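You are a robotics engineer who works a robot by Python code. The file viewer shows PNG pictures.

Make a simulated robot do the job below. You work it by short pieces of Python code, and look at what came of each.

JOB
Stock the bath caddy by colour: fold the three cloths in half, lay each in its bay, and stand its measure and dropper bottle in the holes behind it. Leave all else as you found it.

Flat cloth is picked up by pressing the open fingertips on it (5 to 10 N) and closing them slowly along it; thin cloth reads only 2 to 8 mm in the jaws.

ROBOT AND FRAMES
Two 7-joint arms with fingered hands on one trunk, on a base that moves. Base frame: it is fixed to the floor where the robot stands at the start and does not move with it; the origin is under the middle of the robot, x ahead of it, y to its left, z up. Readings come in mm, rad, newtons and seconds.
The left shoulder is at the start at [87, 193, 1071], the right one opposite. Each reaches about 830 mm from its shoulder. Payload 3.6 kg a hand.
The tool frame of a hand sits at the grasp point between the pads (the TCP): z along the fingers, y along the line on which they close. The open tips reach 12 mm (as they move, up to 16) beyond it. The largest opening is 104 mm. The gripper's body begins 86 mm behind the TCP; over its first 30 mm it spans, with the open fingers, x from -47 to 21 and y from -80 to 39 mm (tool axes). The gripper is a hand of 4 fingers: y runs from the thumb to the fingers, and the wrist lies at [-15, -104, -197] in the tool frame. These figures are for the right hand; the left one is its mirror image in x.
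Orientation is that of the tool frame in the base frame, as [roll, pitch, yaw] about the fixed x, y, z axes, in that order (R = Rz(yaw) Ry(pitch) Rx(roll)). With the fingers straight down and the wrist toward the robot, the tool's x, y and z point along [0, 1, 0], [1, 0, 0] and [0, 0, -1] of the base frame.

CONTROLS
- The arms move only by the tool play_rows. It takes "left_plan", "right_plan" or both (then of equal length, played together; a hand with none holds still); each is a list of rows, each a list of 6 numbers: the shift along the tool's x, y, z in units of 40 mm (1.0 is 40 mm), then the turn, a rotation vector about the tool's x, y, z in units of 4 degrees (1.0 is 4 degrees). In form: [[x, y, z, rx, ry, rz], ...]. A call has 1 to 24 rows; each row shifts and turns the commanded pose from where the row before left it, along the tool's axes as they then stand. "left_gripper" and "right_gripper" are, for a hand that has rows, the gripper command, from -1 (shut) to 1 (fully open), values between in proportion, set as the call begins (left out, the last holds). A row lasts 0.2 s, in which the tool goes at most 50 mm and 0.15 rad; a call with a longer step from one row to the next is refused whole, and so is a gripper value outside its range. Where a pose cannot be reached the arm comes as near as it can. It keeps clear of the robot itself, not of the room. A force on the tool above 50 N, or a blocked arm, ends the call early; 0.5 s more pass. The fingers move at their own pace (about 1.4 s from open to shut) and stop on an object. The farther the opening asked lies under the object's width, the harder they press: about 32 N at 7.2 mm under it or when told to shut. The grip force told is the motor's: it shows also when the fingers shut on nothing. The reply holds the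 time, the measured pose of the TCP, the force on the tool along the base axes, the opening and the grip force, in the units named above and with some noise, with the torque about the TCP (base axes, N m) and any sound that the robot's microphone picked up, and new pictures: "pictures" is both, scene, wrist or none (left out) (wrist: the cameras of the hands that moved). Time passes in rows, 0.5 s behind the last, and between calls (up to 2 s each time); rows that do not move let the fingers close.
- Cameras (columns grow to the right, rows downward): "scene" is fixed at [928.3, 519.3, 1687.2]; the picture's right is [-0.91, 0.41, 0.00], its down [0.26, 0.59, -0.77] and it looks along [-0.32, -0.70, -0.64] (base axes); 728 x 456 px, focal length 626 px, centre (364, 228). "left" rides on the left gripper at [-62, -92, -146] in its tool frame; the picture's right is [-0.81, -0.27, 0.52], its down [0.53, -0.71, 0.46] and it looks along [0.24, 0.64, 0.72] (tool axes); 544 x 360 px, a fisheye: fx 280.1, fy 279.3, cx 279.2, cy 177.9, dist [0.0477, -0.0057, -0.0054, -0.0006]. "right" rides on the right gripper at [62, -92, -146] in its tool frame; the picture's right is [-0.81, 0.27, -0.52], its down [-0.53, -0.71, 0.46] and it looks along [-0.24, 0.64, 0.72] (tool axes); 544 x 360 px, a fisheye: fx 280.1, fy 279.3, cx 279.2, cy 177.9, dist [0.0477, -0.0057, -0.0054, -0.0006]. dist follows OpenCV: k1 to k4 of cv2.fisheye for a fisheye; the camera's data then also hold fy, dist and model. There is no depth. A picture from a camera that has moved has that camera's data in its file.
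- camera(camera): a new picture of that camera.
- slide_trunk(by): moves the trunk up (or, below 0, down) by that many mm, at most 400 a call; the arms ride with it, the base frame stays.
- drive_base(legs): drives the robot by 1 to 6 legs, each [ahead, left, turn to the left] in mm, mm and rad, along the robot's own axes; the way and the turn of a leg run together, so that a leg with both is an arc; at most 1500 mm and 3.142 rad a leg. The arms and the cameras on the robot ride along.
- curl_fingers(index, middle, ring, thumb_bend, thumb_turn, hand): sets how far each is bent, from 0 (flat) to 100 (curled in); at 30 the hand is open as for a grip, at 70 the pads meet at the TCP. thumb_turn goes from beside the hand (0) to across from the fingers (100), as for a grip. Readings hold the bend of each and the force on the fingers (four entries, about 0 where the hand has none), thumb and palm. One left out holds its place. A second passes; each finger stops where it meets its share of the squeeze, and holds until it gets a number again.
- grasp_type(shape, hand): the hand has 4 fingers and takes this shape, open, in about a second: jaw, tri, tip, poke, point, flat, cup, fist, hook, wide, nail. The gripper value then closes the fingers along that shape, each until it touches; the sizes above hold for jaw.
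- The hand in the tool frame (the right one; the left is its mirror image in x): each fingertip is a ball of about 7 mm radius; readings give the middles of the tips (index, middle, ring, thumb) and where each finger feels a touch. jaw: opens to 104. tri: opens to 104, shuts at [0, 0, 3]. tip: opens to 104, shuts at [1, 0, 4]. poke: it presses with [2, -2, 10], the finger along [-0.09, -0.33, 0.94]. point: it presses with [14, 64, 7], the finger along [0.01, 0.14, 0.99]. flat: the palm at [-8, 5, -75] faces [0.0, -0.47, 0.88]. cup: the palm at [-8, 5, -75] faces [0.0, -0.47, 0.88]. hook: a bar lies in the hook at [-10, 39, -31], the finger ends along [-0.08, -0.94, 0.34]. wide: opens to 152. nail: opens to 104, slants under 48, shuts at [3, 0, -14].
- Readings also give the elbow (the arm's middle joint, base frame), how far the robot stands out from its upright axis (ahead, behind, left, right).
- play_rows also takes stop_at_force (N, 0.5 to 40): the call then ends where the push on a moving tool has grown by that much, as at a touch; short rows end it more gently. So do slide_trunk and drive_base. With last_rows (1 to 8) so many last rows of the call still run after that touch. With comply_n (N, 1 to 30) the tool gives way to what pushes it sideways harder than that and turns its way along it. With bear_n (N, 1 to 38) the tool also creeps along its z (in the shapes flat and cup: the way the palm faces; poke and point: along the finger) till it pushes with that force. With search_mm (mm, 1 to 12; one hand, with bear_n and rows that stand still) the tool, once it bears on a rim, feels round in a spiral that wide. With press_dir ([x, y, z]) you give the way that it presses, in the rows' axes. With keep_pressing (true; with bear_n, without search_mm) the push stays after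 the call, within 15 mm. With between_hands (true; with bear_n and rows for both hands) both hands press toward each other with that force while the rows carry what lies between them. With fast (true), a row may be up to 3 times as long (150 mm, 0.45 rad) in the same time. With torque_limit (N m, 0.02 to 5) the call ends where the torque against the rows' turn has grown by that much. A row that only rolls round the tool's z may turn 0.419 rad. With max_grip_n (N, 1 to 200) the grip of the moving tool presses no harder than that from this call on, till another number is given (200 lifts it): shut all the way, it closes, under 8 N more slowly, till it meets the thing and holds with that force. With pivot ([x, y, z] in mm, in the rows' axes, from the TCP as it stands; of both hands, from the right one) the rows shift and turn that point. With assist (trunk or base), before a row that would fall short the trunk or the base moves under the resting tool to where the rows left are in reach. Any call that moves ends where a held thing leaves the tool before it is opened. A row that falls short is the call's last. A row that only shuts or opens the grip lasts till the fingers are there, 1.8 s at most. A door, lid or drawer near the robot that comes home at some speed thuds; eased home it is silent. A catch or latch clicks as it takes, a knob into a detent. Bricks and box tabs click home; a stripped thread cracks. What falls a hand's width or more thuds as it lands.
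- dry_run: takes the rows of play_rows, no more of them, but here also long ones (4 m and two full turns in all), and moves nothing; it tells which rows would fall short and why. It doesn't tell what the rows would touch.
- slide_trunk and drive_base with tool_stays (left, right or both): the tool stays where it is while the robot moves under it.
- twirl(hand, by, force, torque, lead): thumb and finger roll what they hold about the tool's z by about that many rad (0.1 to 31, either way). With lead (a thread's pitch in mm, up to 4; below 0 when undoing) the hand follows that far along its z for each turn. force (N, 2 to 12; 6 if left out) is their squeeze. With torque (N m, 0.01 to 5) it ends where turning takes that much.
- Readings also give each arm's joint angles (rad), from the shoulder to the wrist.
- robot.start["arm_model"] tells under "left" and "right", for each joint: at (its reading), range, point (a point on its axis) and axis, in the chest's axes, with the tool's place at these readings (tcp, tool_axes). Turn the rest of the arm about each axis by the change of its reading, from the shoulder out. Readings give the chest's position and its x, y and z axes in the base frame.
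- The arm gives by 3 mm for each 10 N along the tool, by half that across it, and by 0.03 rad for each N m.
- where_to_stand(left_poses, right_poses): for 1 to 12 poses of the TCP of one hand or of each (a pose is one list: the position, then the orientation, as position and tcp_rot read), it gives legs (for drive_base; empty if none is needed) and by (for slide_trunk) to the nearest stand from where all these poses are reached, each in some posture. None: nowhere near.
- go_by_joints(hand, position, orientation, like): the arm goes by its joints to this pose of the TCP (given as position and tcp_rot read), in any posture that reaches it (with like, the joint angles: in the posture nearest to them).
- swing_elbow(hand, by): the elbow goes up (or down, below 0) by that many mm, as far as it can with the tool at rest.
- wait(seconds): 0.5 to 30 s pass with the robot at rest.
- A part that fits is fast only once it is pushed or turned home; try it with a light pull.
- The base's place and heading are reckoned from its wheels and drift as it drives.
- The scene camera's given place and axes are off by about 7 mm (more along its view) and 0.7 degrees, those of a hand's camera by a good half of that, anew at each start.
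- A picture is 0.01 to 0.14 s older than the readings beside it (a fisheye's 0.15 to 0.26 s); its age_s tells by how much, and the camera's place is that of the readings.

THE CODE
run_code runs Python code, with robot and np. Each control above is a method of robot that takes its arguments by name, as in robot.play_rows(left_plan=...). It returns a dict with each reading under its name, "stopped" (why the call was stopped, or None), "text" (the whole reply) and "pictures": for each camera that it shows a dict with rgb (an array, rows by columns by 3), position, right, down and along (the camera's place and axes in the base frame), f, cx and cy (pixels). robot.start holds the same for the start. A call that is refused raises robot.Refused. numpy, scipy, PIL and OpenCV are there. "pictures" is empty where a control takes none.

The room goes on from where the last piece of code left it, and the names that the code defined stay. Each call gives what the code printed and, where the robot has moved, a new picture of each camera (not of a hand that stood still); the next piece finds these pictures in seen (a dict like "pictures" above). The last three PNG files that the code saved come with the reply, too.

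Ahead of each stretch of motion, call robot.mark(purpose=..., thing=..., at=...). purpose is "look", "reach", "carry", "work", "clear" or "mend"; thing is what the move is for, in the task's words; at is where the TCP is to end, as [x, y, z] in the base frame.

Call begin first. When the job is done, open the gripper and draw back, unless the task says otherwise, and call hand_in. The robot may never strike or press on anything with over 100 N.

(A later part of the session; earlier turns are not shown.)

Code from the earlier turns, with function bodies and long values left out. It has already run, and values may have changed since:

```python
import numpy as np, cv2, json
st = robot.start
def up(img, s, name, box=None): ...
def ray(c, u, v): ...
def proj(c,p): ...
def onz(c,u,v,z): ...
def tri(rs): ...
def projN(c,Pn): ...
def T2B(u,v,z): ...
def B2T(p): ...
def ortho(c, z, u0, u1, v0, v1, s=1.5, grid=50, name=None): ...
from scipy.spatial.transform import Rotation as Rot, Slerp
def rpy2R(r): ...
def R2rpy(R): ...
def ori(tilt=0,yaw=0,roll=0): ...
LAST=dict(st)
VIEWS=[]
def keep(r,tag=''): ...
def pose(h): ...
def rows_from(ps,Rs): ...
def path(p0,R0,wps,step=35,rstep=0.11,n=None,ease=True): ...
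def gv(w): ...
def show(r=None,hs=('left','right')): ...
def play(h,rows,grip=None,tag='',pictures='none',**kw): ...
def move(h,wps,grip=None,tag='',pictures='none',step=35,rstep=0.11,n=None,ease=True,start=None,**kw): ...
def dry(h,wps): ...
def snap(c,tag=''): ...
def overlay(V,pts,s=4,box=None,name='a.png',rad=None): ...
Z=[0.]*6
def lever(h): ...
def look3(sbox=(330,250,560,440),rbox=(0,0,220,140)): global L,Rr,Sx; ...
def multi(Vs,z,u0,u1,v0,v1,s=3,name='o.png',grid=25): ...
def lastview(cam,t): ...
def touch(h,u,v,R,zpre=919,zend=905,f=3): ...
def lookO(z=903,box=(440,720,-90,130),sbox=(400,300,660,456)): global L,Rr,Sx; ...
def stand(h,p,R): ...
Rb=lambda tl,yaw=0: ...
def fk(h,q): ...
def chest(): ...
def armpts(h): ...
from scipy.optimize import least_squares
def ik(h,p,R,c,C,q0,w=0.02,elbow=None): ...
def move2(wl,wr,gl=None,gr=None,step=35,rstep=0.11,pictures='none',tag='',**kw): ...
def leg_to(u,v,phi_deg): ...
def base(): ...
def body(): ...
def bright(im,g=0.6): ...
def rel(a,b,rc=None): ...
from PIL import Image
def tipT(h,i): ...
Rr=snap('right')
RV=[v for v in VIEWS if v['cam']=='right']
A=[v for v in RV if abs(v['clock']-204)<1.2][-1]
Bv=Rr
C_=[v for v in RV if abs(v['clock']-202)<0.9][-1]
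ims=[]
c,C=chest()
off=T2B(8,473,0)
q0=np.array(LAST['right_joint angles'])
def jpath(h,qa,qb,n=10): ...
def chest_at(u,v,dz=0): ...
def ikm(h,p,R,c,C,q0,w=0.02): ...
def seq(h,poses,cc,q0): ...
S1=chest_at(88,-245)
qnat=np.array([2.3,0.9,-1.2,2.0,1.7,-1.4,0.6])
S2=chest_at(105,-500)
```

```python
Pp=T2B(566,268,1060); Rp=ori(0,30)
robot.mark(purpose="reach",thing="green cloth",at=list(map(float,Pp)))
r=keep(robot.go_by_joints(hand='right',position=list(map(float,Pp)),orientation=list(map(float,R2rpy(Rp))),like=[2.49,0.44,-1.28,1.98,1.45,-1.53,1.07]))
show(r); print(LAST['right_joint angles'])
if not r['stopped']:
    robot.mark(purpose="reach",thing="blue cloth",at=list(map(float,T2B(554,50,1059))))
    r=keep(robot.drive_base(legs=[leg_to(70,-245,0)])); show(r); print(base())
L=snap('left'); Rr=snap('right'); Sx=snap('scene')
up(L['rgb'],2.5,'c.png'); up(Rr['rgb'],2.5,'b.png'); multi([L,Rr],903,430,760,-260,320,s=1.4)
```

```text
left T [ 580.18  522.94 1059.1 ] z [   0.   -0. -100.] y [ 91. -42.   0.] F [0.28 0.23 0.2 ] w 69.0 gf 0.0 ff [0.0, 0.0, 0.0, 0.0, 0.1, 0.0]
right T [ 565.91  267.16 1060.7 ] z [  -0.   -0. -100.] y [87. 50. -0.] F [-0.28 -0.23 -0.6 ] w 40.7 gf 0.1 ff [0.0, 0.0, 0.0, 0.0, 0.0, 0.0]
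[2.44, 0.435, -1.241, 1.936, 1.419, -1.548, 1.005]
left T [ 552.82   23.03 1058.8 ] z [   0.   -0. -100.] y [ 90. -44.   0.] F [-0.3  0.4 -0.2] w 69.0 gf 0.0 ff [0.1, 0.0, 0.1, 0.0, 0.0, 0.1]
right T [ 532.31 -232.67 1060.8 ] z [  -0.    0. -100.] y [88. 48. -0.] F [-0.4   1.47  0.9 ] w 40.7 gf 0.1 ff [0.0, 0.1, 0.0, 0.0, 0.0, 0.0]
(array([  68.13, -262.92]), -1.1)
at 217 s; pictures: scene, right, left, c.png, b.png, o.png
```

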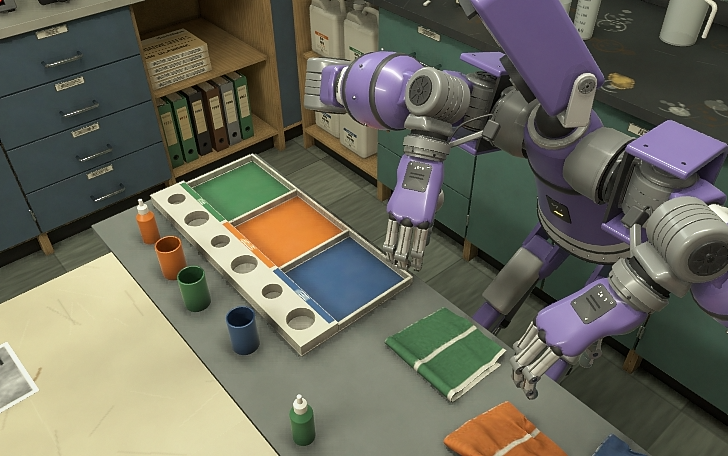

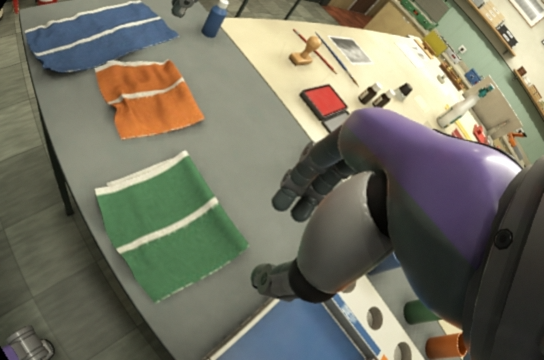

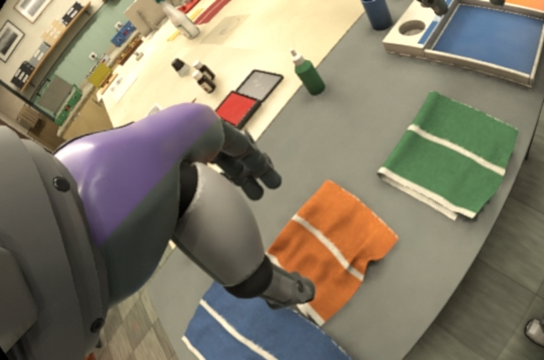

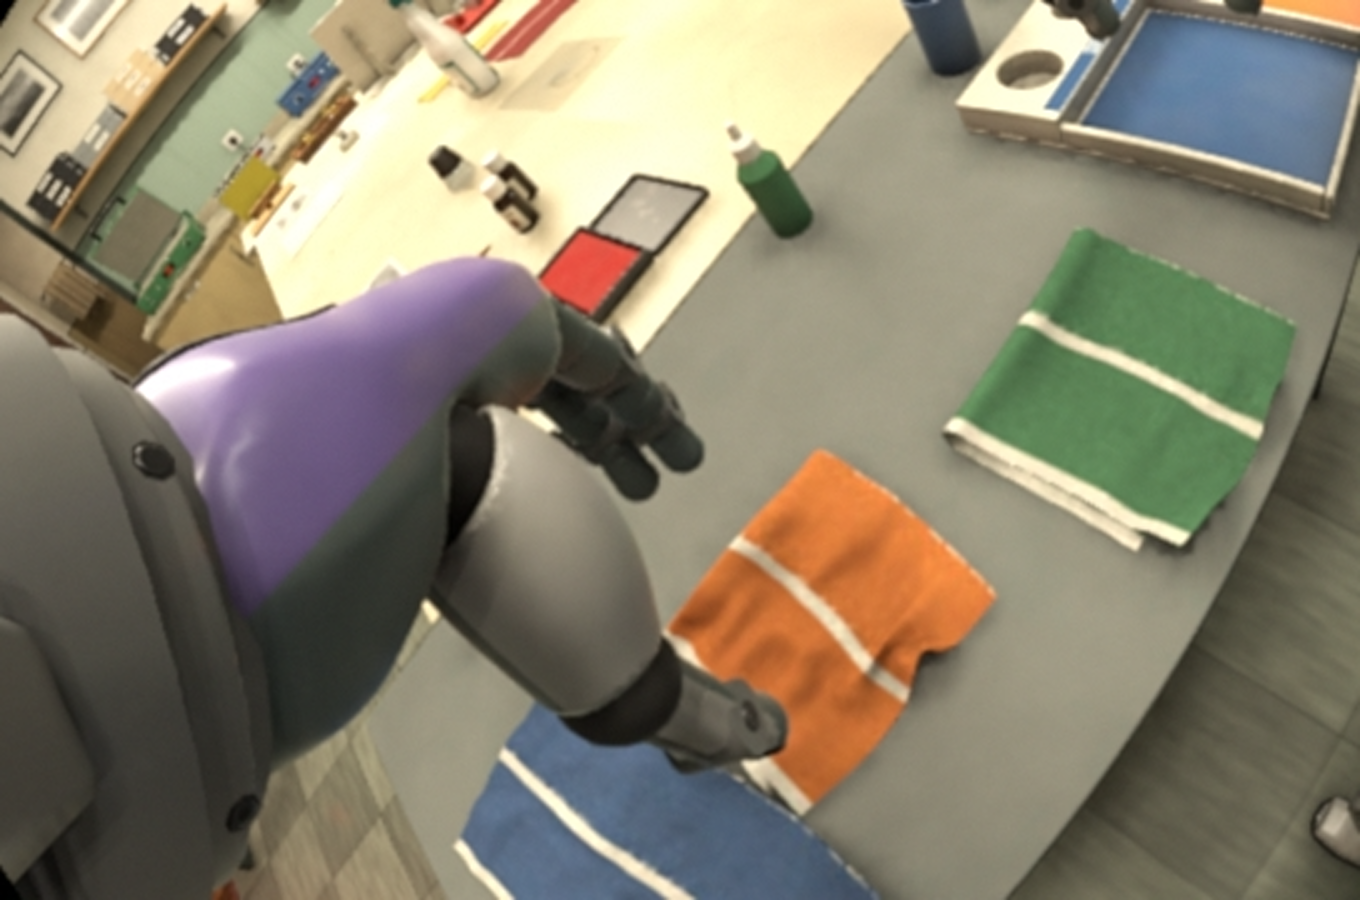

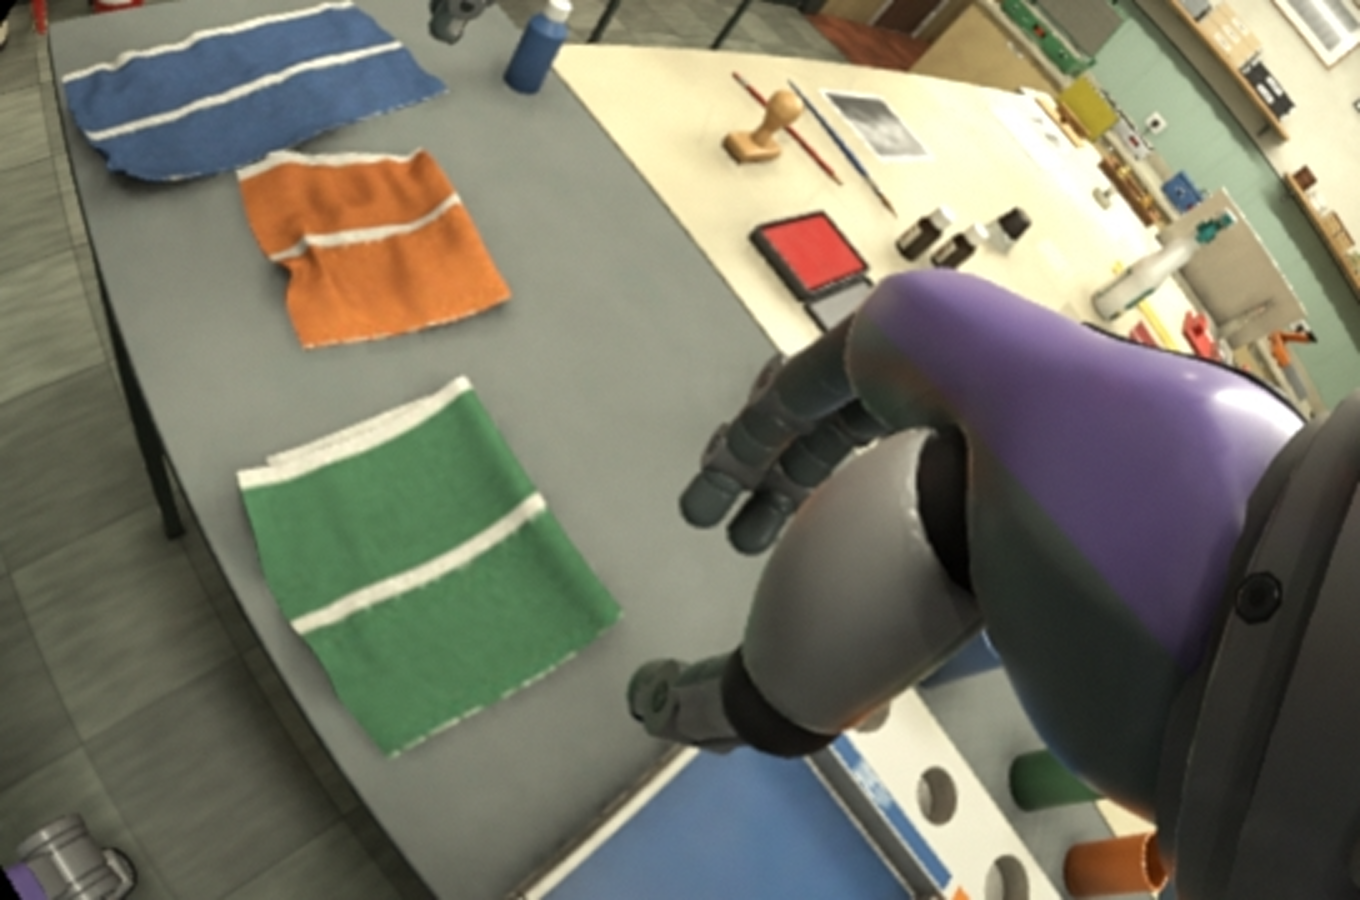

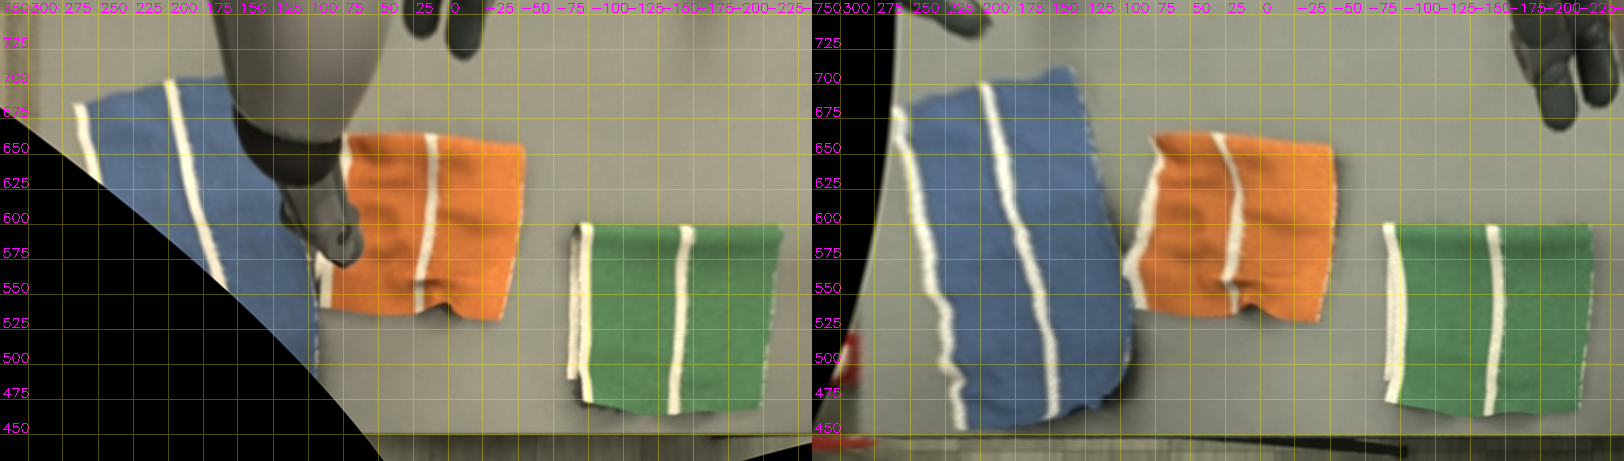

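```python
Re=ori(1.5,11)
Pe=T2B(483,143,945)
print(dry('left',[(T2B(510,110,1000),ori(1,0)),(Pe,Re),(T2B(483,143,912),Re),(T2B(585,170,1015),ori(-10,11)),(T2B(685,190,922),ori(-22,11))]).split('\n')[0])
robot.mark(purpose="reach",thing="blue cloth",at=list(map(float,T2B(483,143,914))))
r=move('left',[(T2B(505,120,1000),ori(1,0)),(Pe,Re)],grip=gv(40),step=25,max_grip_n=200)
show(r,['left']); print([tipT('left',i) for i in range(4)],LAST['left_joint angles'])
L=snap('left'); Rr=snap('right')
up(L['rgb'],2.5,'c.png'); up(Rr['rgb'],7,'b.png',(0,0,200,110)); multi([L,Rr],903,430,740,70,310,s=2.8)
```

```text
every row is in reach
left T [483.94 143.42 945.2 ] z [   2.    0. -100.] y [98. 19.  2.] F [-0.76  0.96  0.5 ] w 39.2 gf 0.1 ff [0.0, 0.1, 0.0, 0.0, 0.0, 0.0]
[array([511.78, 142.75, 941.53]), array([508.63, 159.87, 941.4 ]), array([505.41, 175.85, 945.16]), array([457.58, 137.33, 942.49])] [1.962, 1.843, -1.14, 2.264, 1.342, -1.185, 0.712]
at 220 s; pictures: scene, left, c.png, b.png, o.png
```

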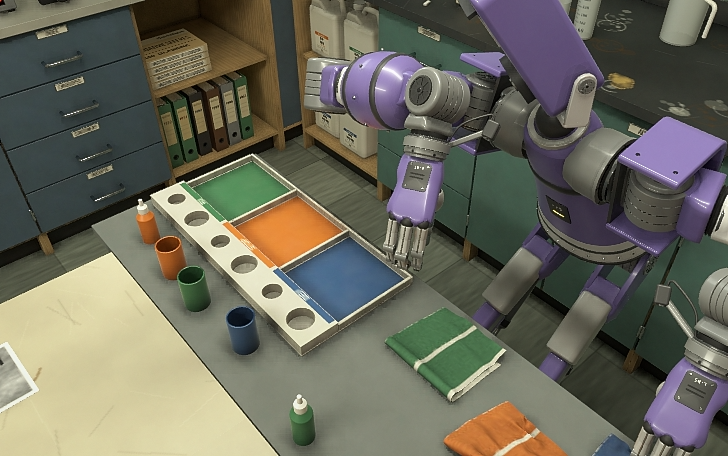

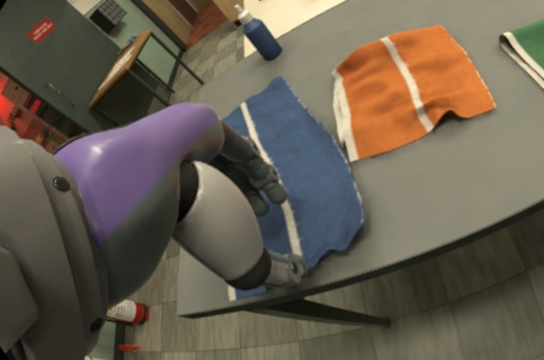

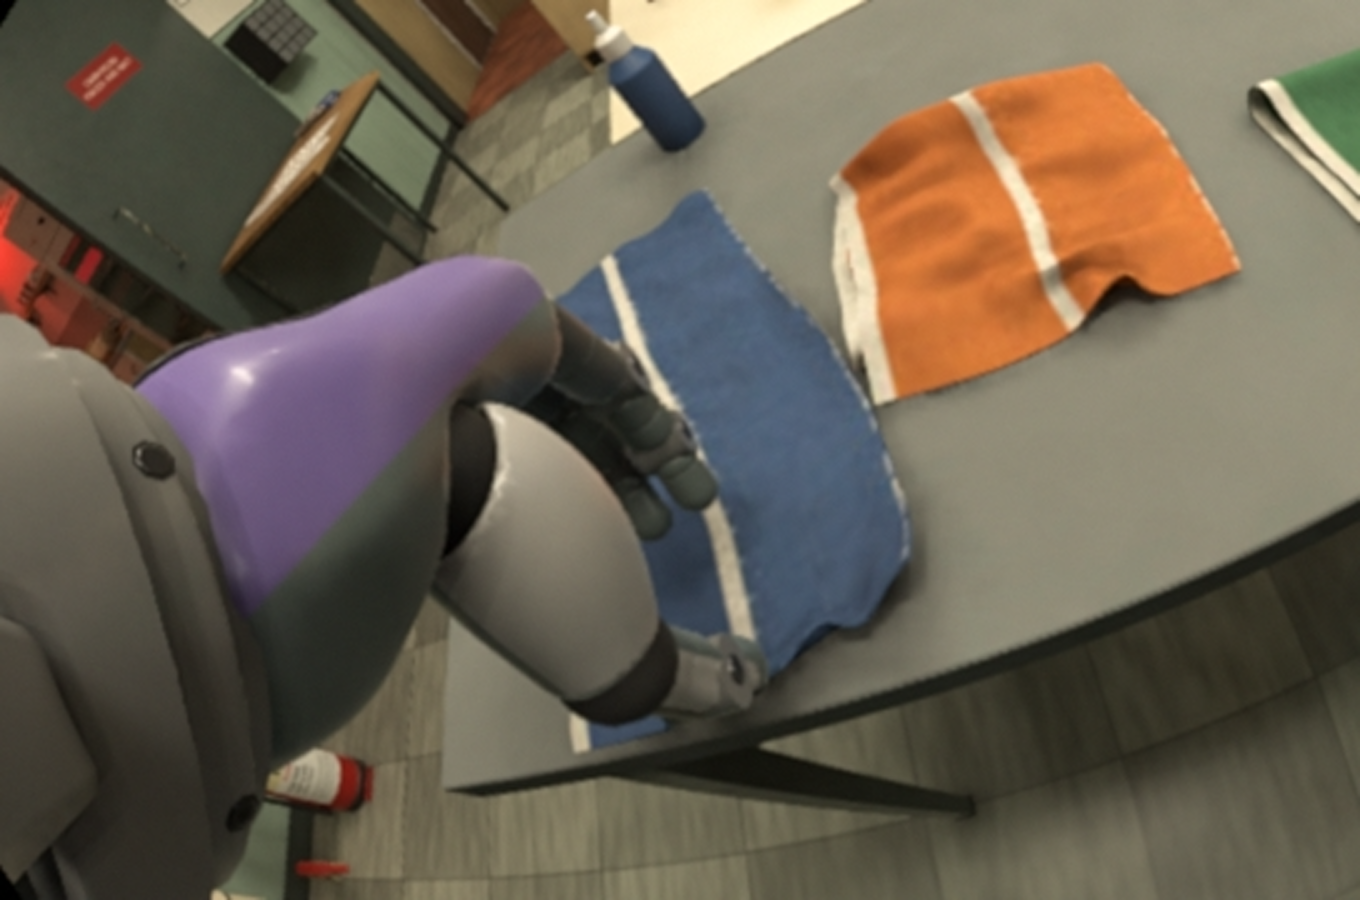

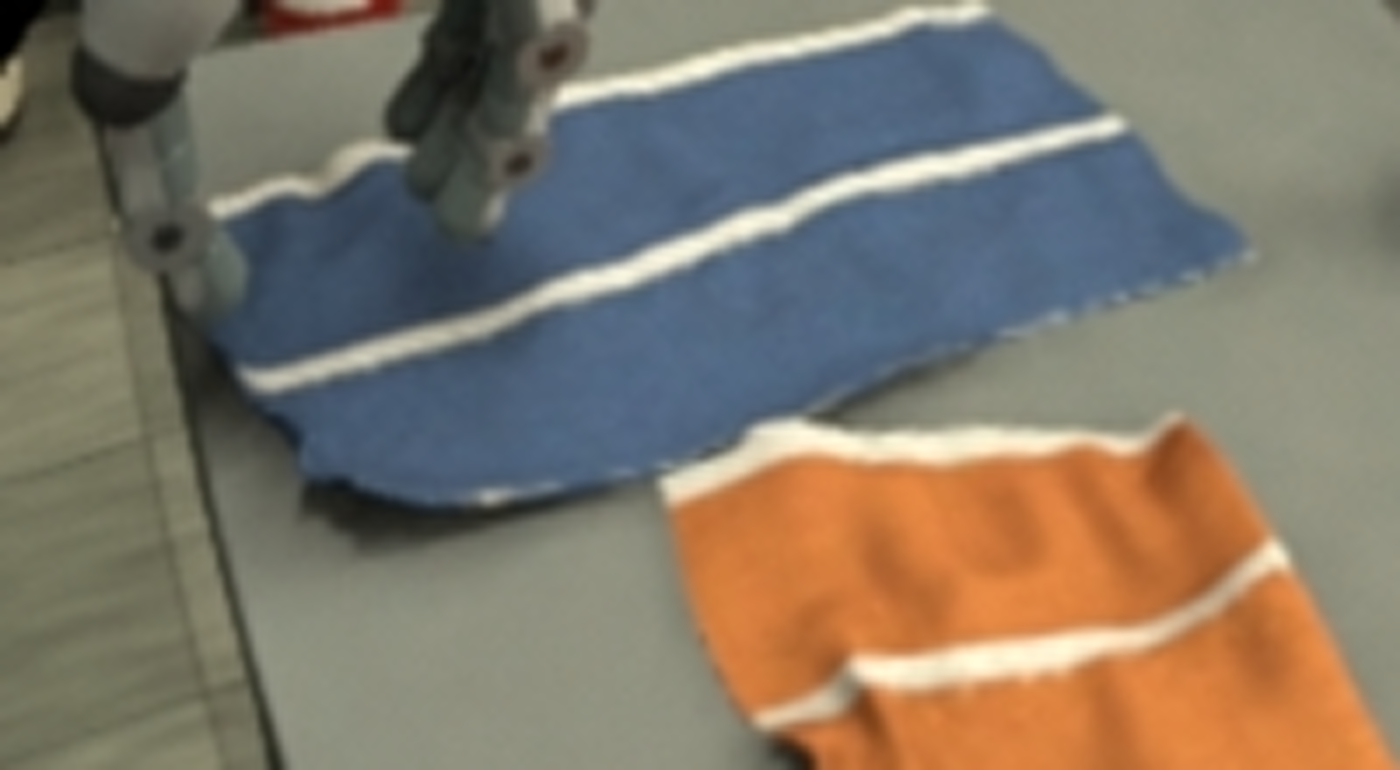

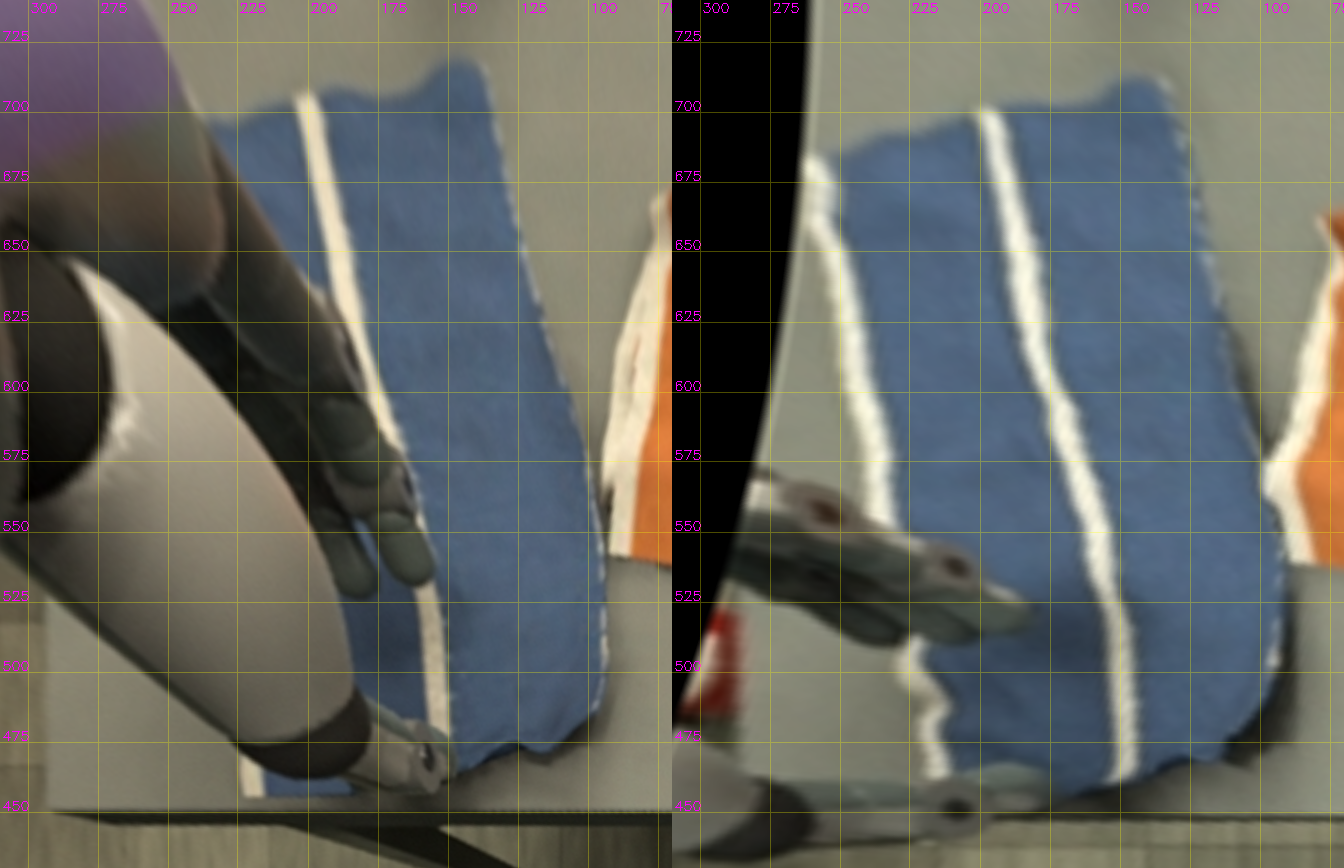

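```python
r=touch('left',481,145,Re,zpre=919,zend=908,f=2.5)
show(r,['left']); print([tipT('left',i) for i in range(4)])
r=play('left',[Z,Z,Z]); show(r,['left']); print(LAST.get('left_mean force'),lever('left'))
L=snap('left'); Rr=snap('right')
up(L['rgb'],7,'c.png',(210,160,400,320)); up(Rr['rgb'],10,'b.png',(0,10,130,100))
```

```text
STOPPED: stopped in row 4 (left hand): the force on the tool changed by as much as was asked; the commanded pose now lies on the row's line, as far along as the tool got
left T [480.43 143.53 913.  ] z [   3.    1. -100.] y [98. 19.  3.] F [-0.12  0.66 -0.2 ] w 39.4 gf 0.0 ff [0.0, 0.0, 0.0, 0.0, 0.8, 0.0]
[array([508.28, 142.87, 909.41]), array([505.15, 159.98, 909.42]), array([501.93, 175.94, 913.32]), array([452.62, 138.23, 909.22])]
left T [480.55 143.6  913.  ] z [   3.    1. -100.] y [98. 19.  3.] F [ 0.61 -0.39 -0.2 ] w 40.0 gf 0.1 ff [0.0, 0.0, 0.0, 0.1, 0.1, 0.0]
[0.28, 0.11, 0.32] Fz -0.2  ru 76.5 rv 81.5
at 223 s; pictures: scene, left, c.png, b.png
```

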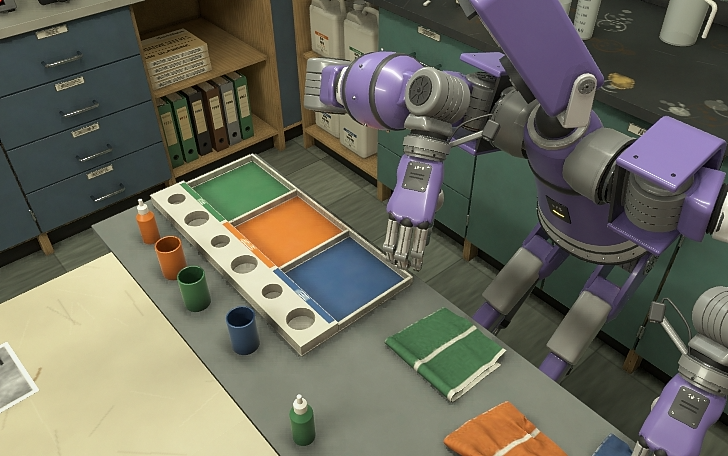

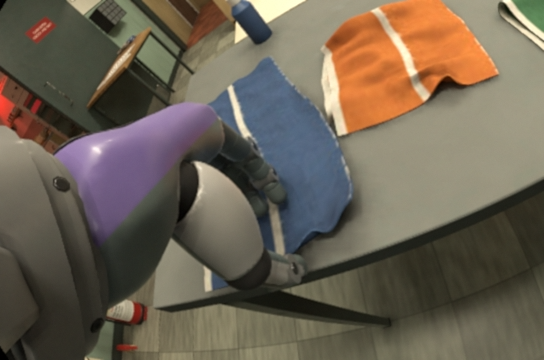

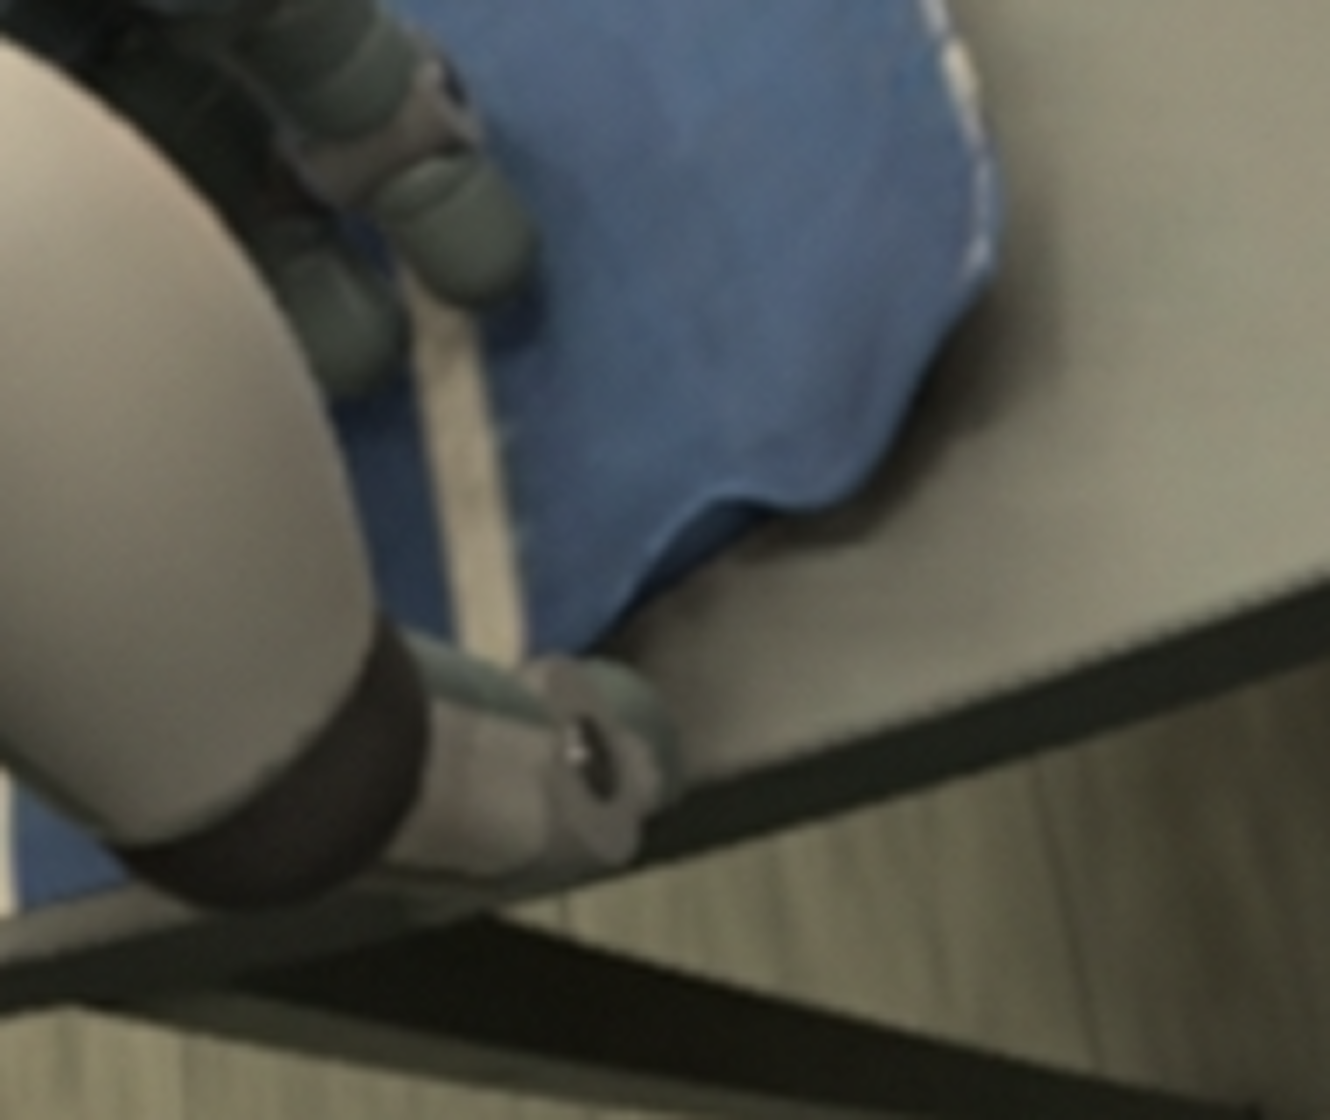

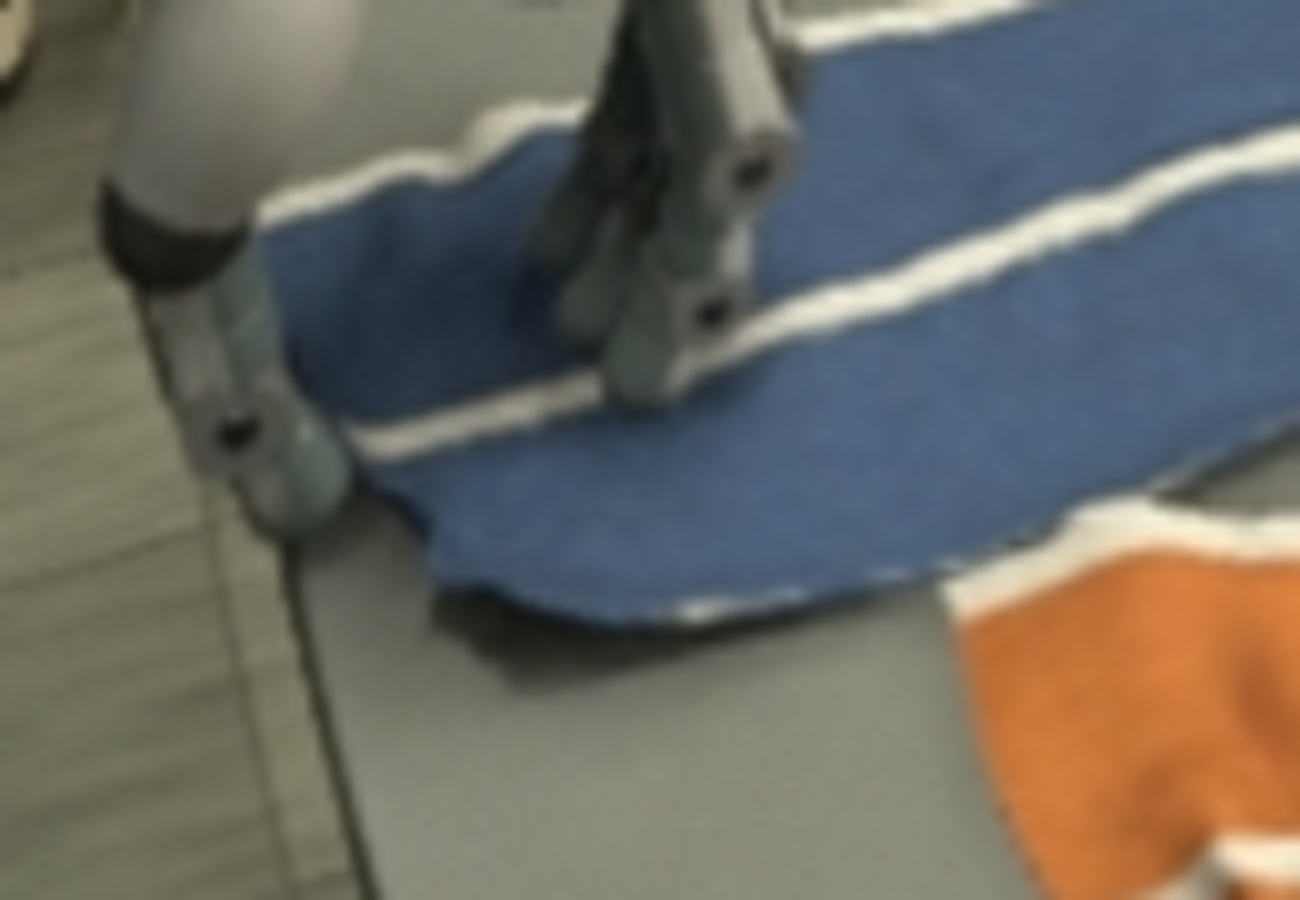

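```python
Re2=ori(-1.2,11)
p,R=pose('left')
r=move('left',[(p+T2B(0.5,1.0,-1.5),Re2)],n=4,ease=False,stop_at_force=2.0)
show(r,['left']); print([tipT('left',i) for i in range(4)])
robot.mark(purpose="work",thing="blue cloth",at=list(map(float,p)))
r=play('left',[Z,Z,Z,Z],grip=gv(14),max_grip_n=6); show(r,['left']); print(LAST.get('left_mean force'),[tipT('left',i) for i in range(4)])
L=snap('left'); Rr=snap('right')
up(L['rgb'],7,'c.png',(210,160,400,320)); up(Rr['rgb'],10,'b.png',(0,10,130,100))
```

```text
STOPPED: stopped in row 4 (left hand): the force on the tool changed by as much as was asked; the commanded pose now lies on the row's line, as far along as the tool got
left T [480.86 143.92 912.6 ] z [  -0.   -1. -100.] y [98. 19. -0.] F [-0.21  0.69 -0.9 ] w 40.8 gf 0.1 ff [0.0, 0.1, 0.0, 0.1, 0.0, 0.0]
[array([508.6 , 143.25, 908.29]), array([505.44, 160.36, 908.1 ]), array([502.29, 176.37, 911.82]), array([452.97, 138.52, 909.64])]
left T [479.87 144.11 912.3 ] z [  -0.   -1. -100.] y [98. 20. -1.] F [-0.71  0.42  0.3 ] w 13.3 gf 2.8 ff [0.0, 0.0, 0.0, 0.0, 0.1, 0.1]
[0.49, 0.39, 1.06] [array([491.39, 140.46, 909.38]), array([489.4 , 156.58, 909.13]), array([483.49, 173.08, 912.19]), array([472.14, 142.46, 910.95])]
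at 226 s; pictures: scene, left, c.png, b.png
```

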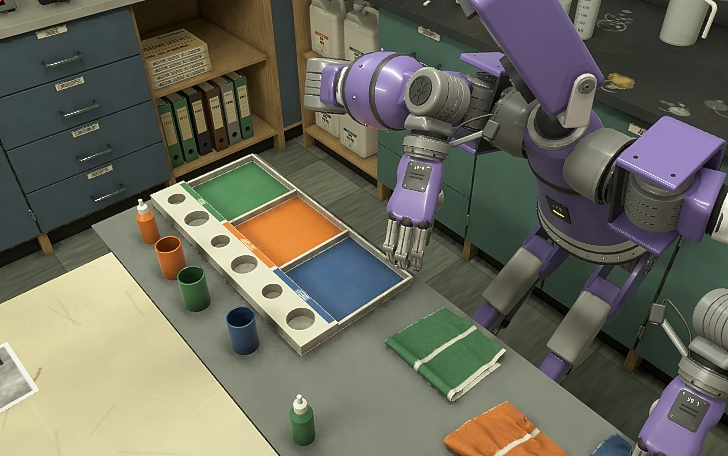

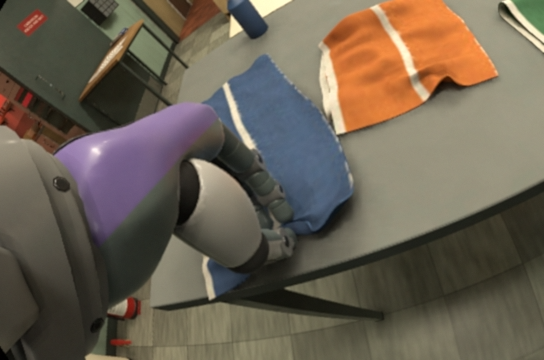

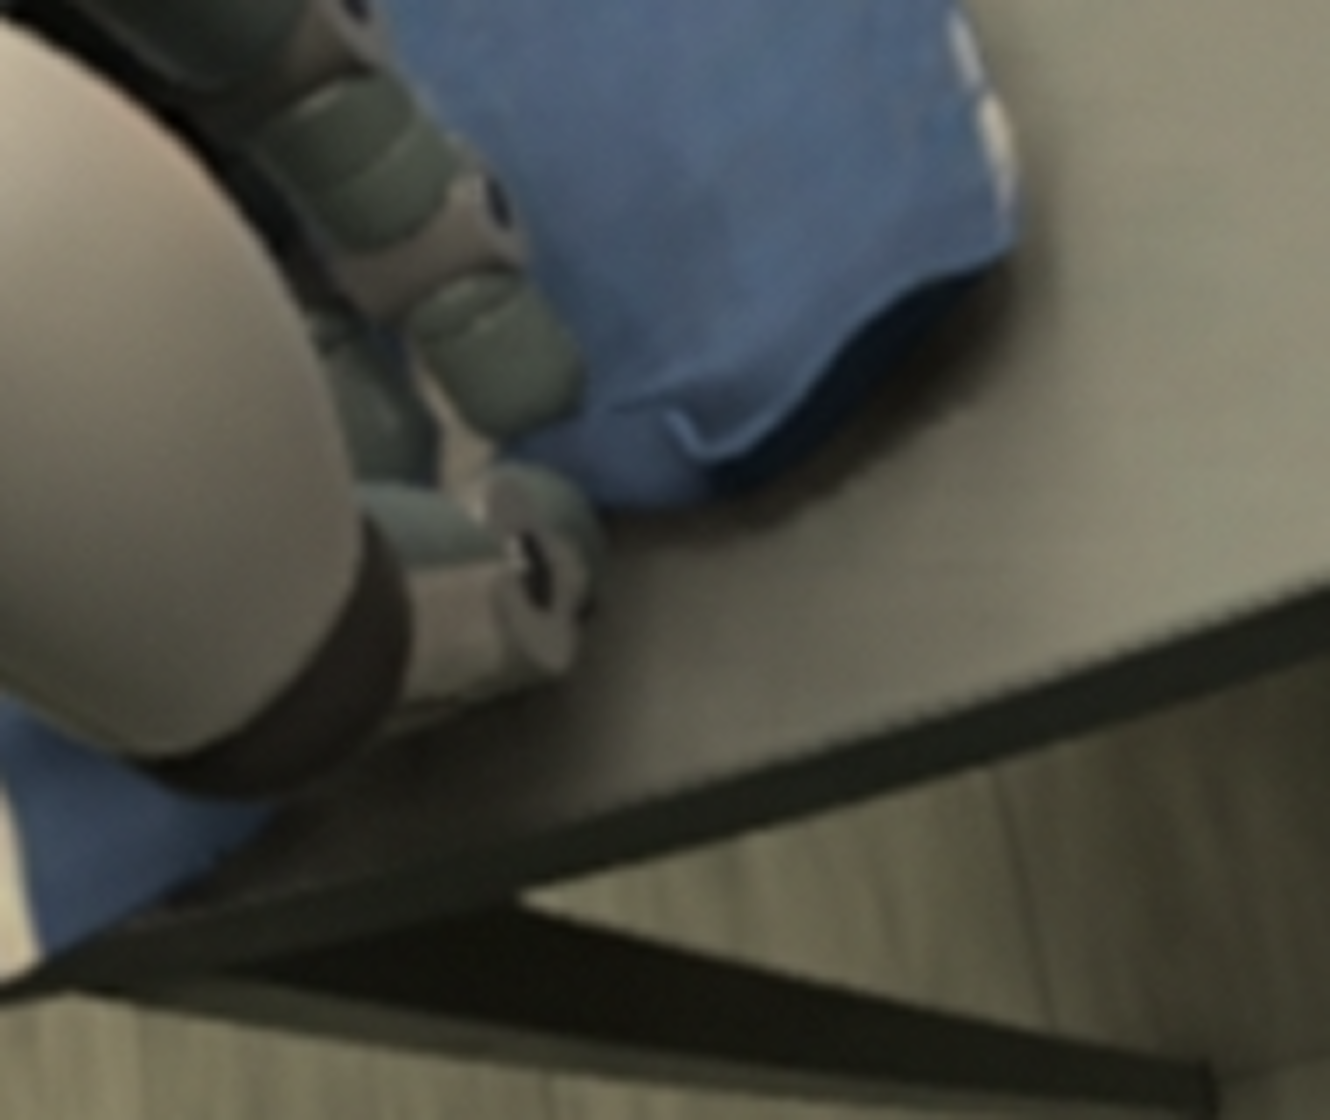

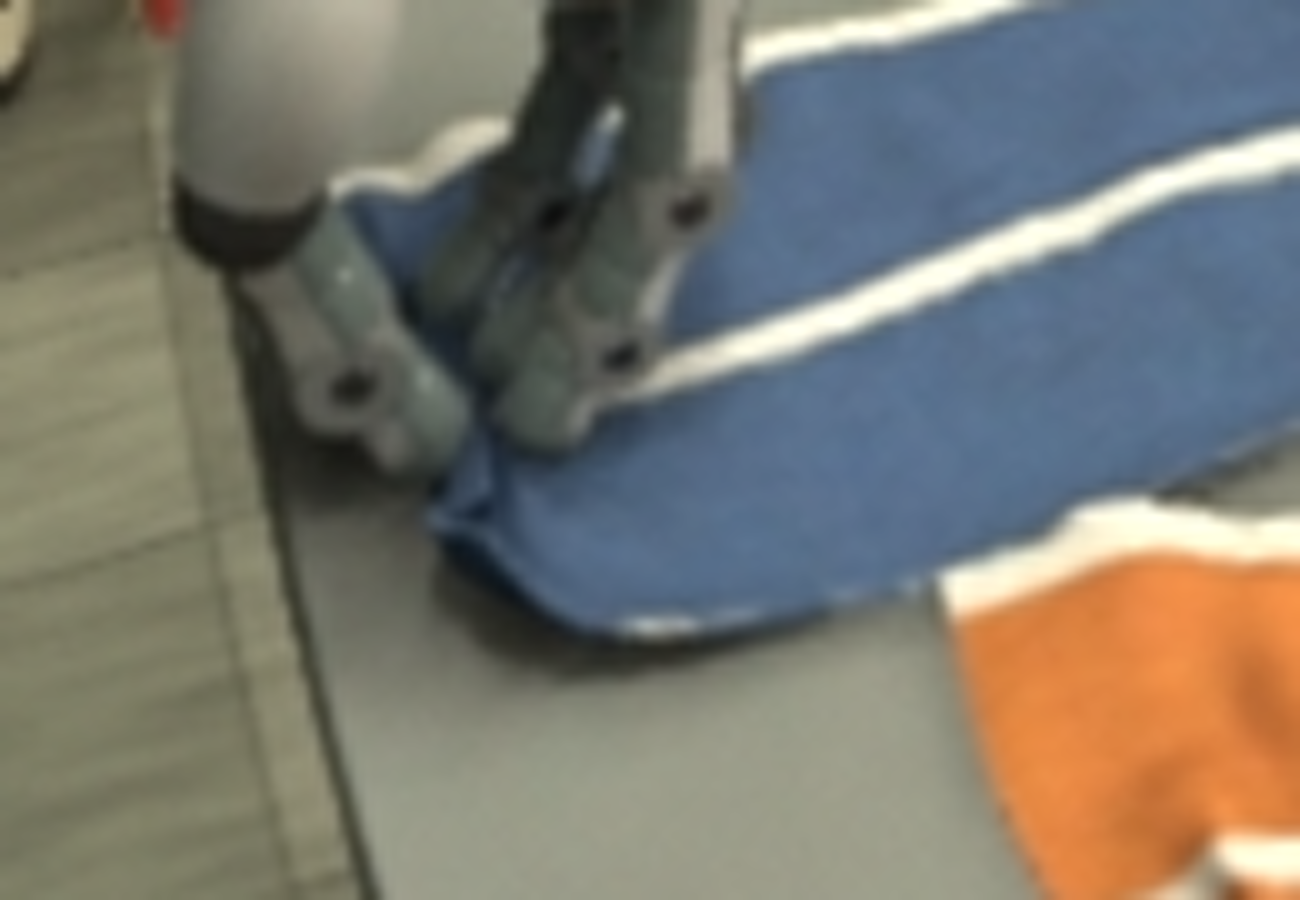

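```python
def LP(x,y): return ray(L,210+x/7,160+y/7)
def RP(x,y): return ray(Rr,x/10,10+y/10)
for a,b in [((675,415),(492,508)),((705,455),(432,518)),((1015,240),(610,630)),((870,310),(500,555))]:
    c,e=tri([LP(*a),RP(*b)]); print(B2T(c),e)
p,R=pose('left')
for i in range(4):
    t=p+R@np.array(LAST['left_fingertips'][i]); print(i,(proj(L,t)-[210,160])*7,(proj(Rr,t)-[0,10])*10)
def bright2(img,box,s,name,g=0.6):
    im=img[box[1]:box[3],box[0]:box[2]].astype(float)/255
    im=(np.clip(im/np.percentile(im,99),0,1)**g*255).astype(np.uint8); up(im,s,name)
acc=[snap('left')['rgb'].astype(float) for _ in range(4)]; m=np.mean(acc,0).astype(np.uint8)
bright2(m,(250,195,330,255),16,'c.png')
acc=[snap('right')['rgb'].astype(float) for _ in range(4)]; m=np.mean(acc,0).astype(np.uint8)
bright2(m,(25,35,75,80),22,'b.png')
```

```text
[481.25 125.45 907.18] [2.9, 2.9]
[472.28 120.57 913.16] [4.0, 4.0]
[489.55  92.33 906.08] [0.3, 0.3]
[478.31 102.48 918.22] [2.8, 2.8]
0 [529.16 388.43] [550.92 401.31]
1 [392.34 459.9 ] [518.67 341.67]
2 [243.68 552.62] [463.51 271.36]
3 [528.79 573.35] [424.6  414.33]
at 226 s; pictures: c.png, b.png
```

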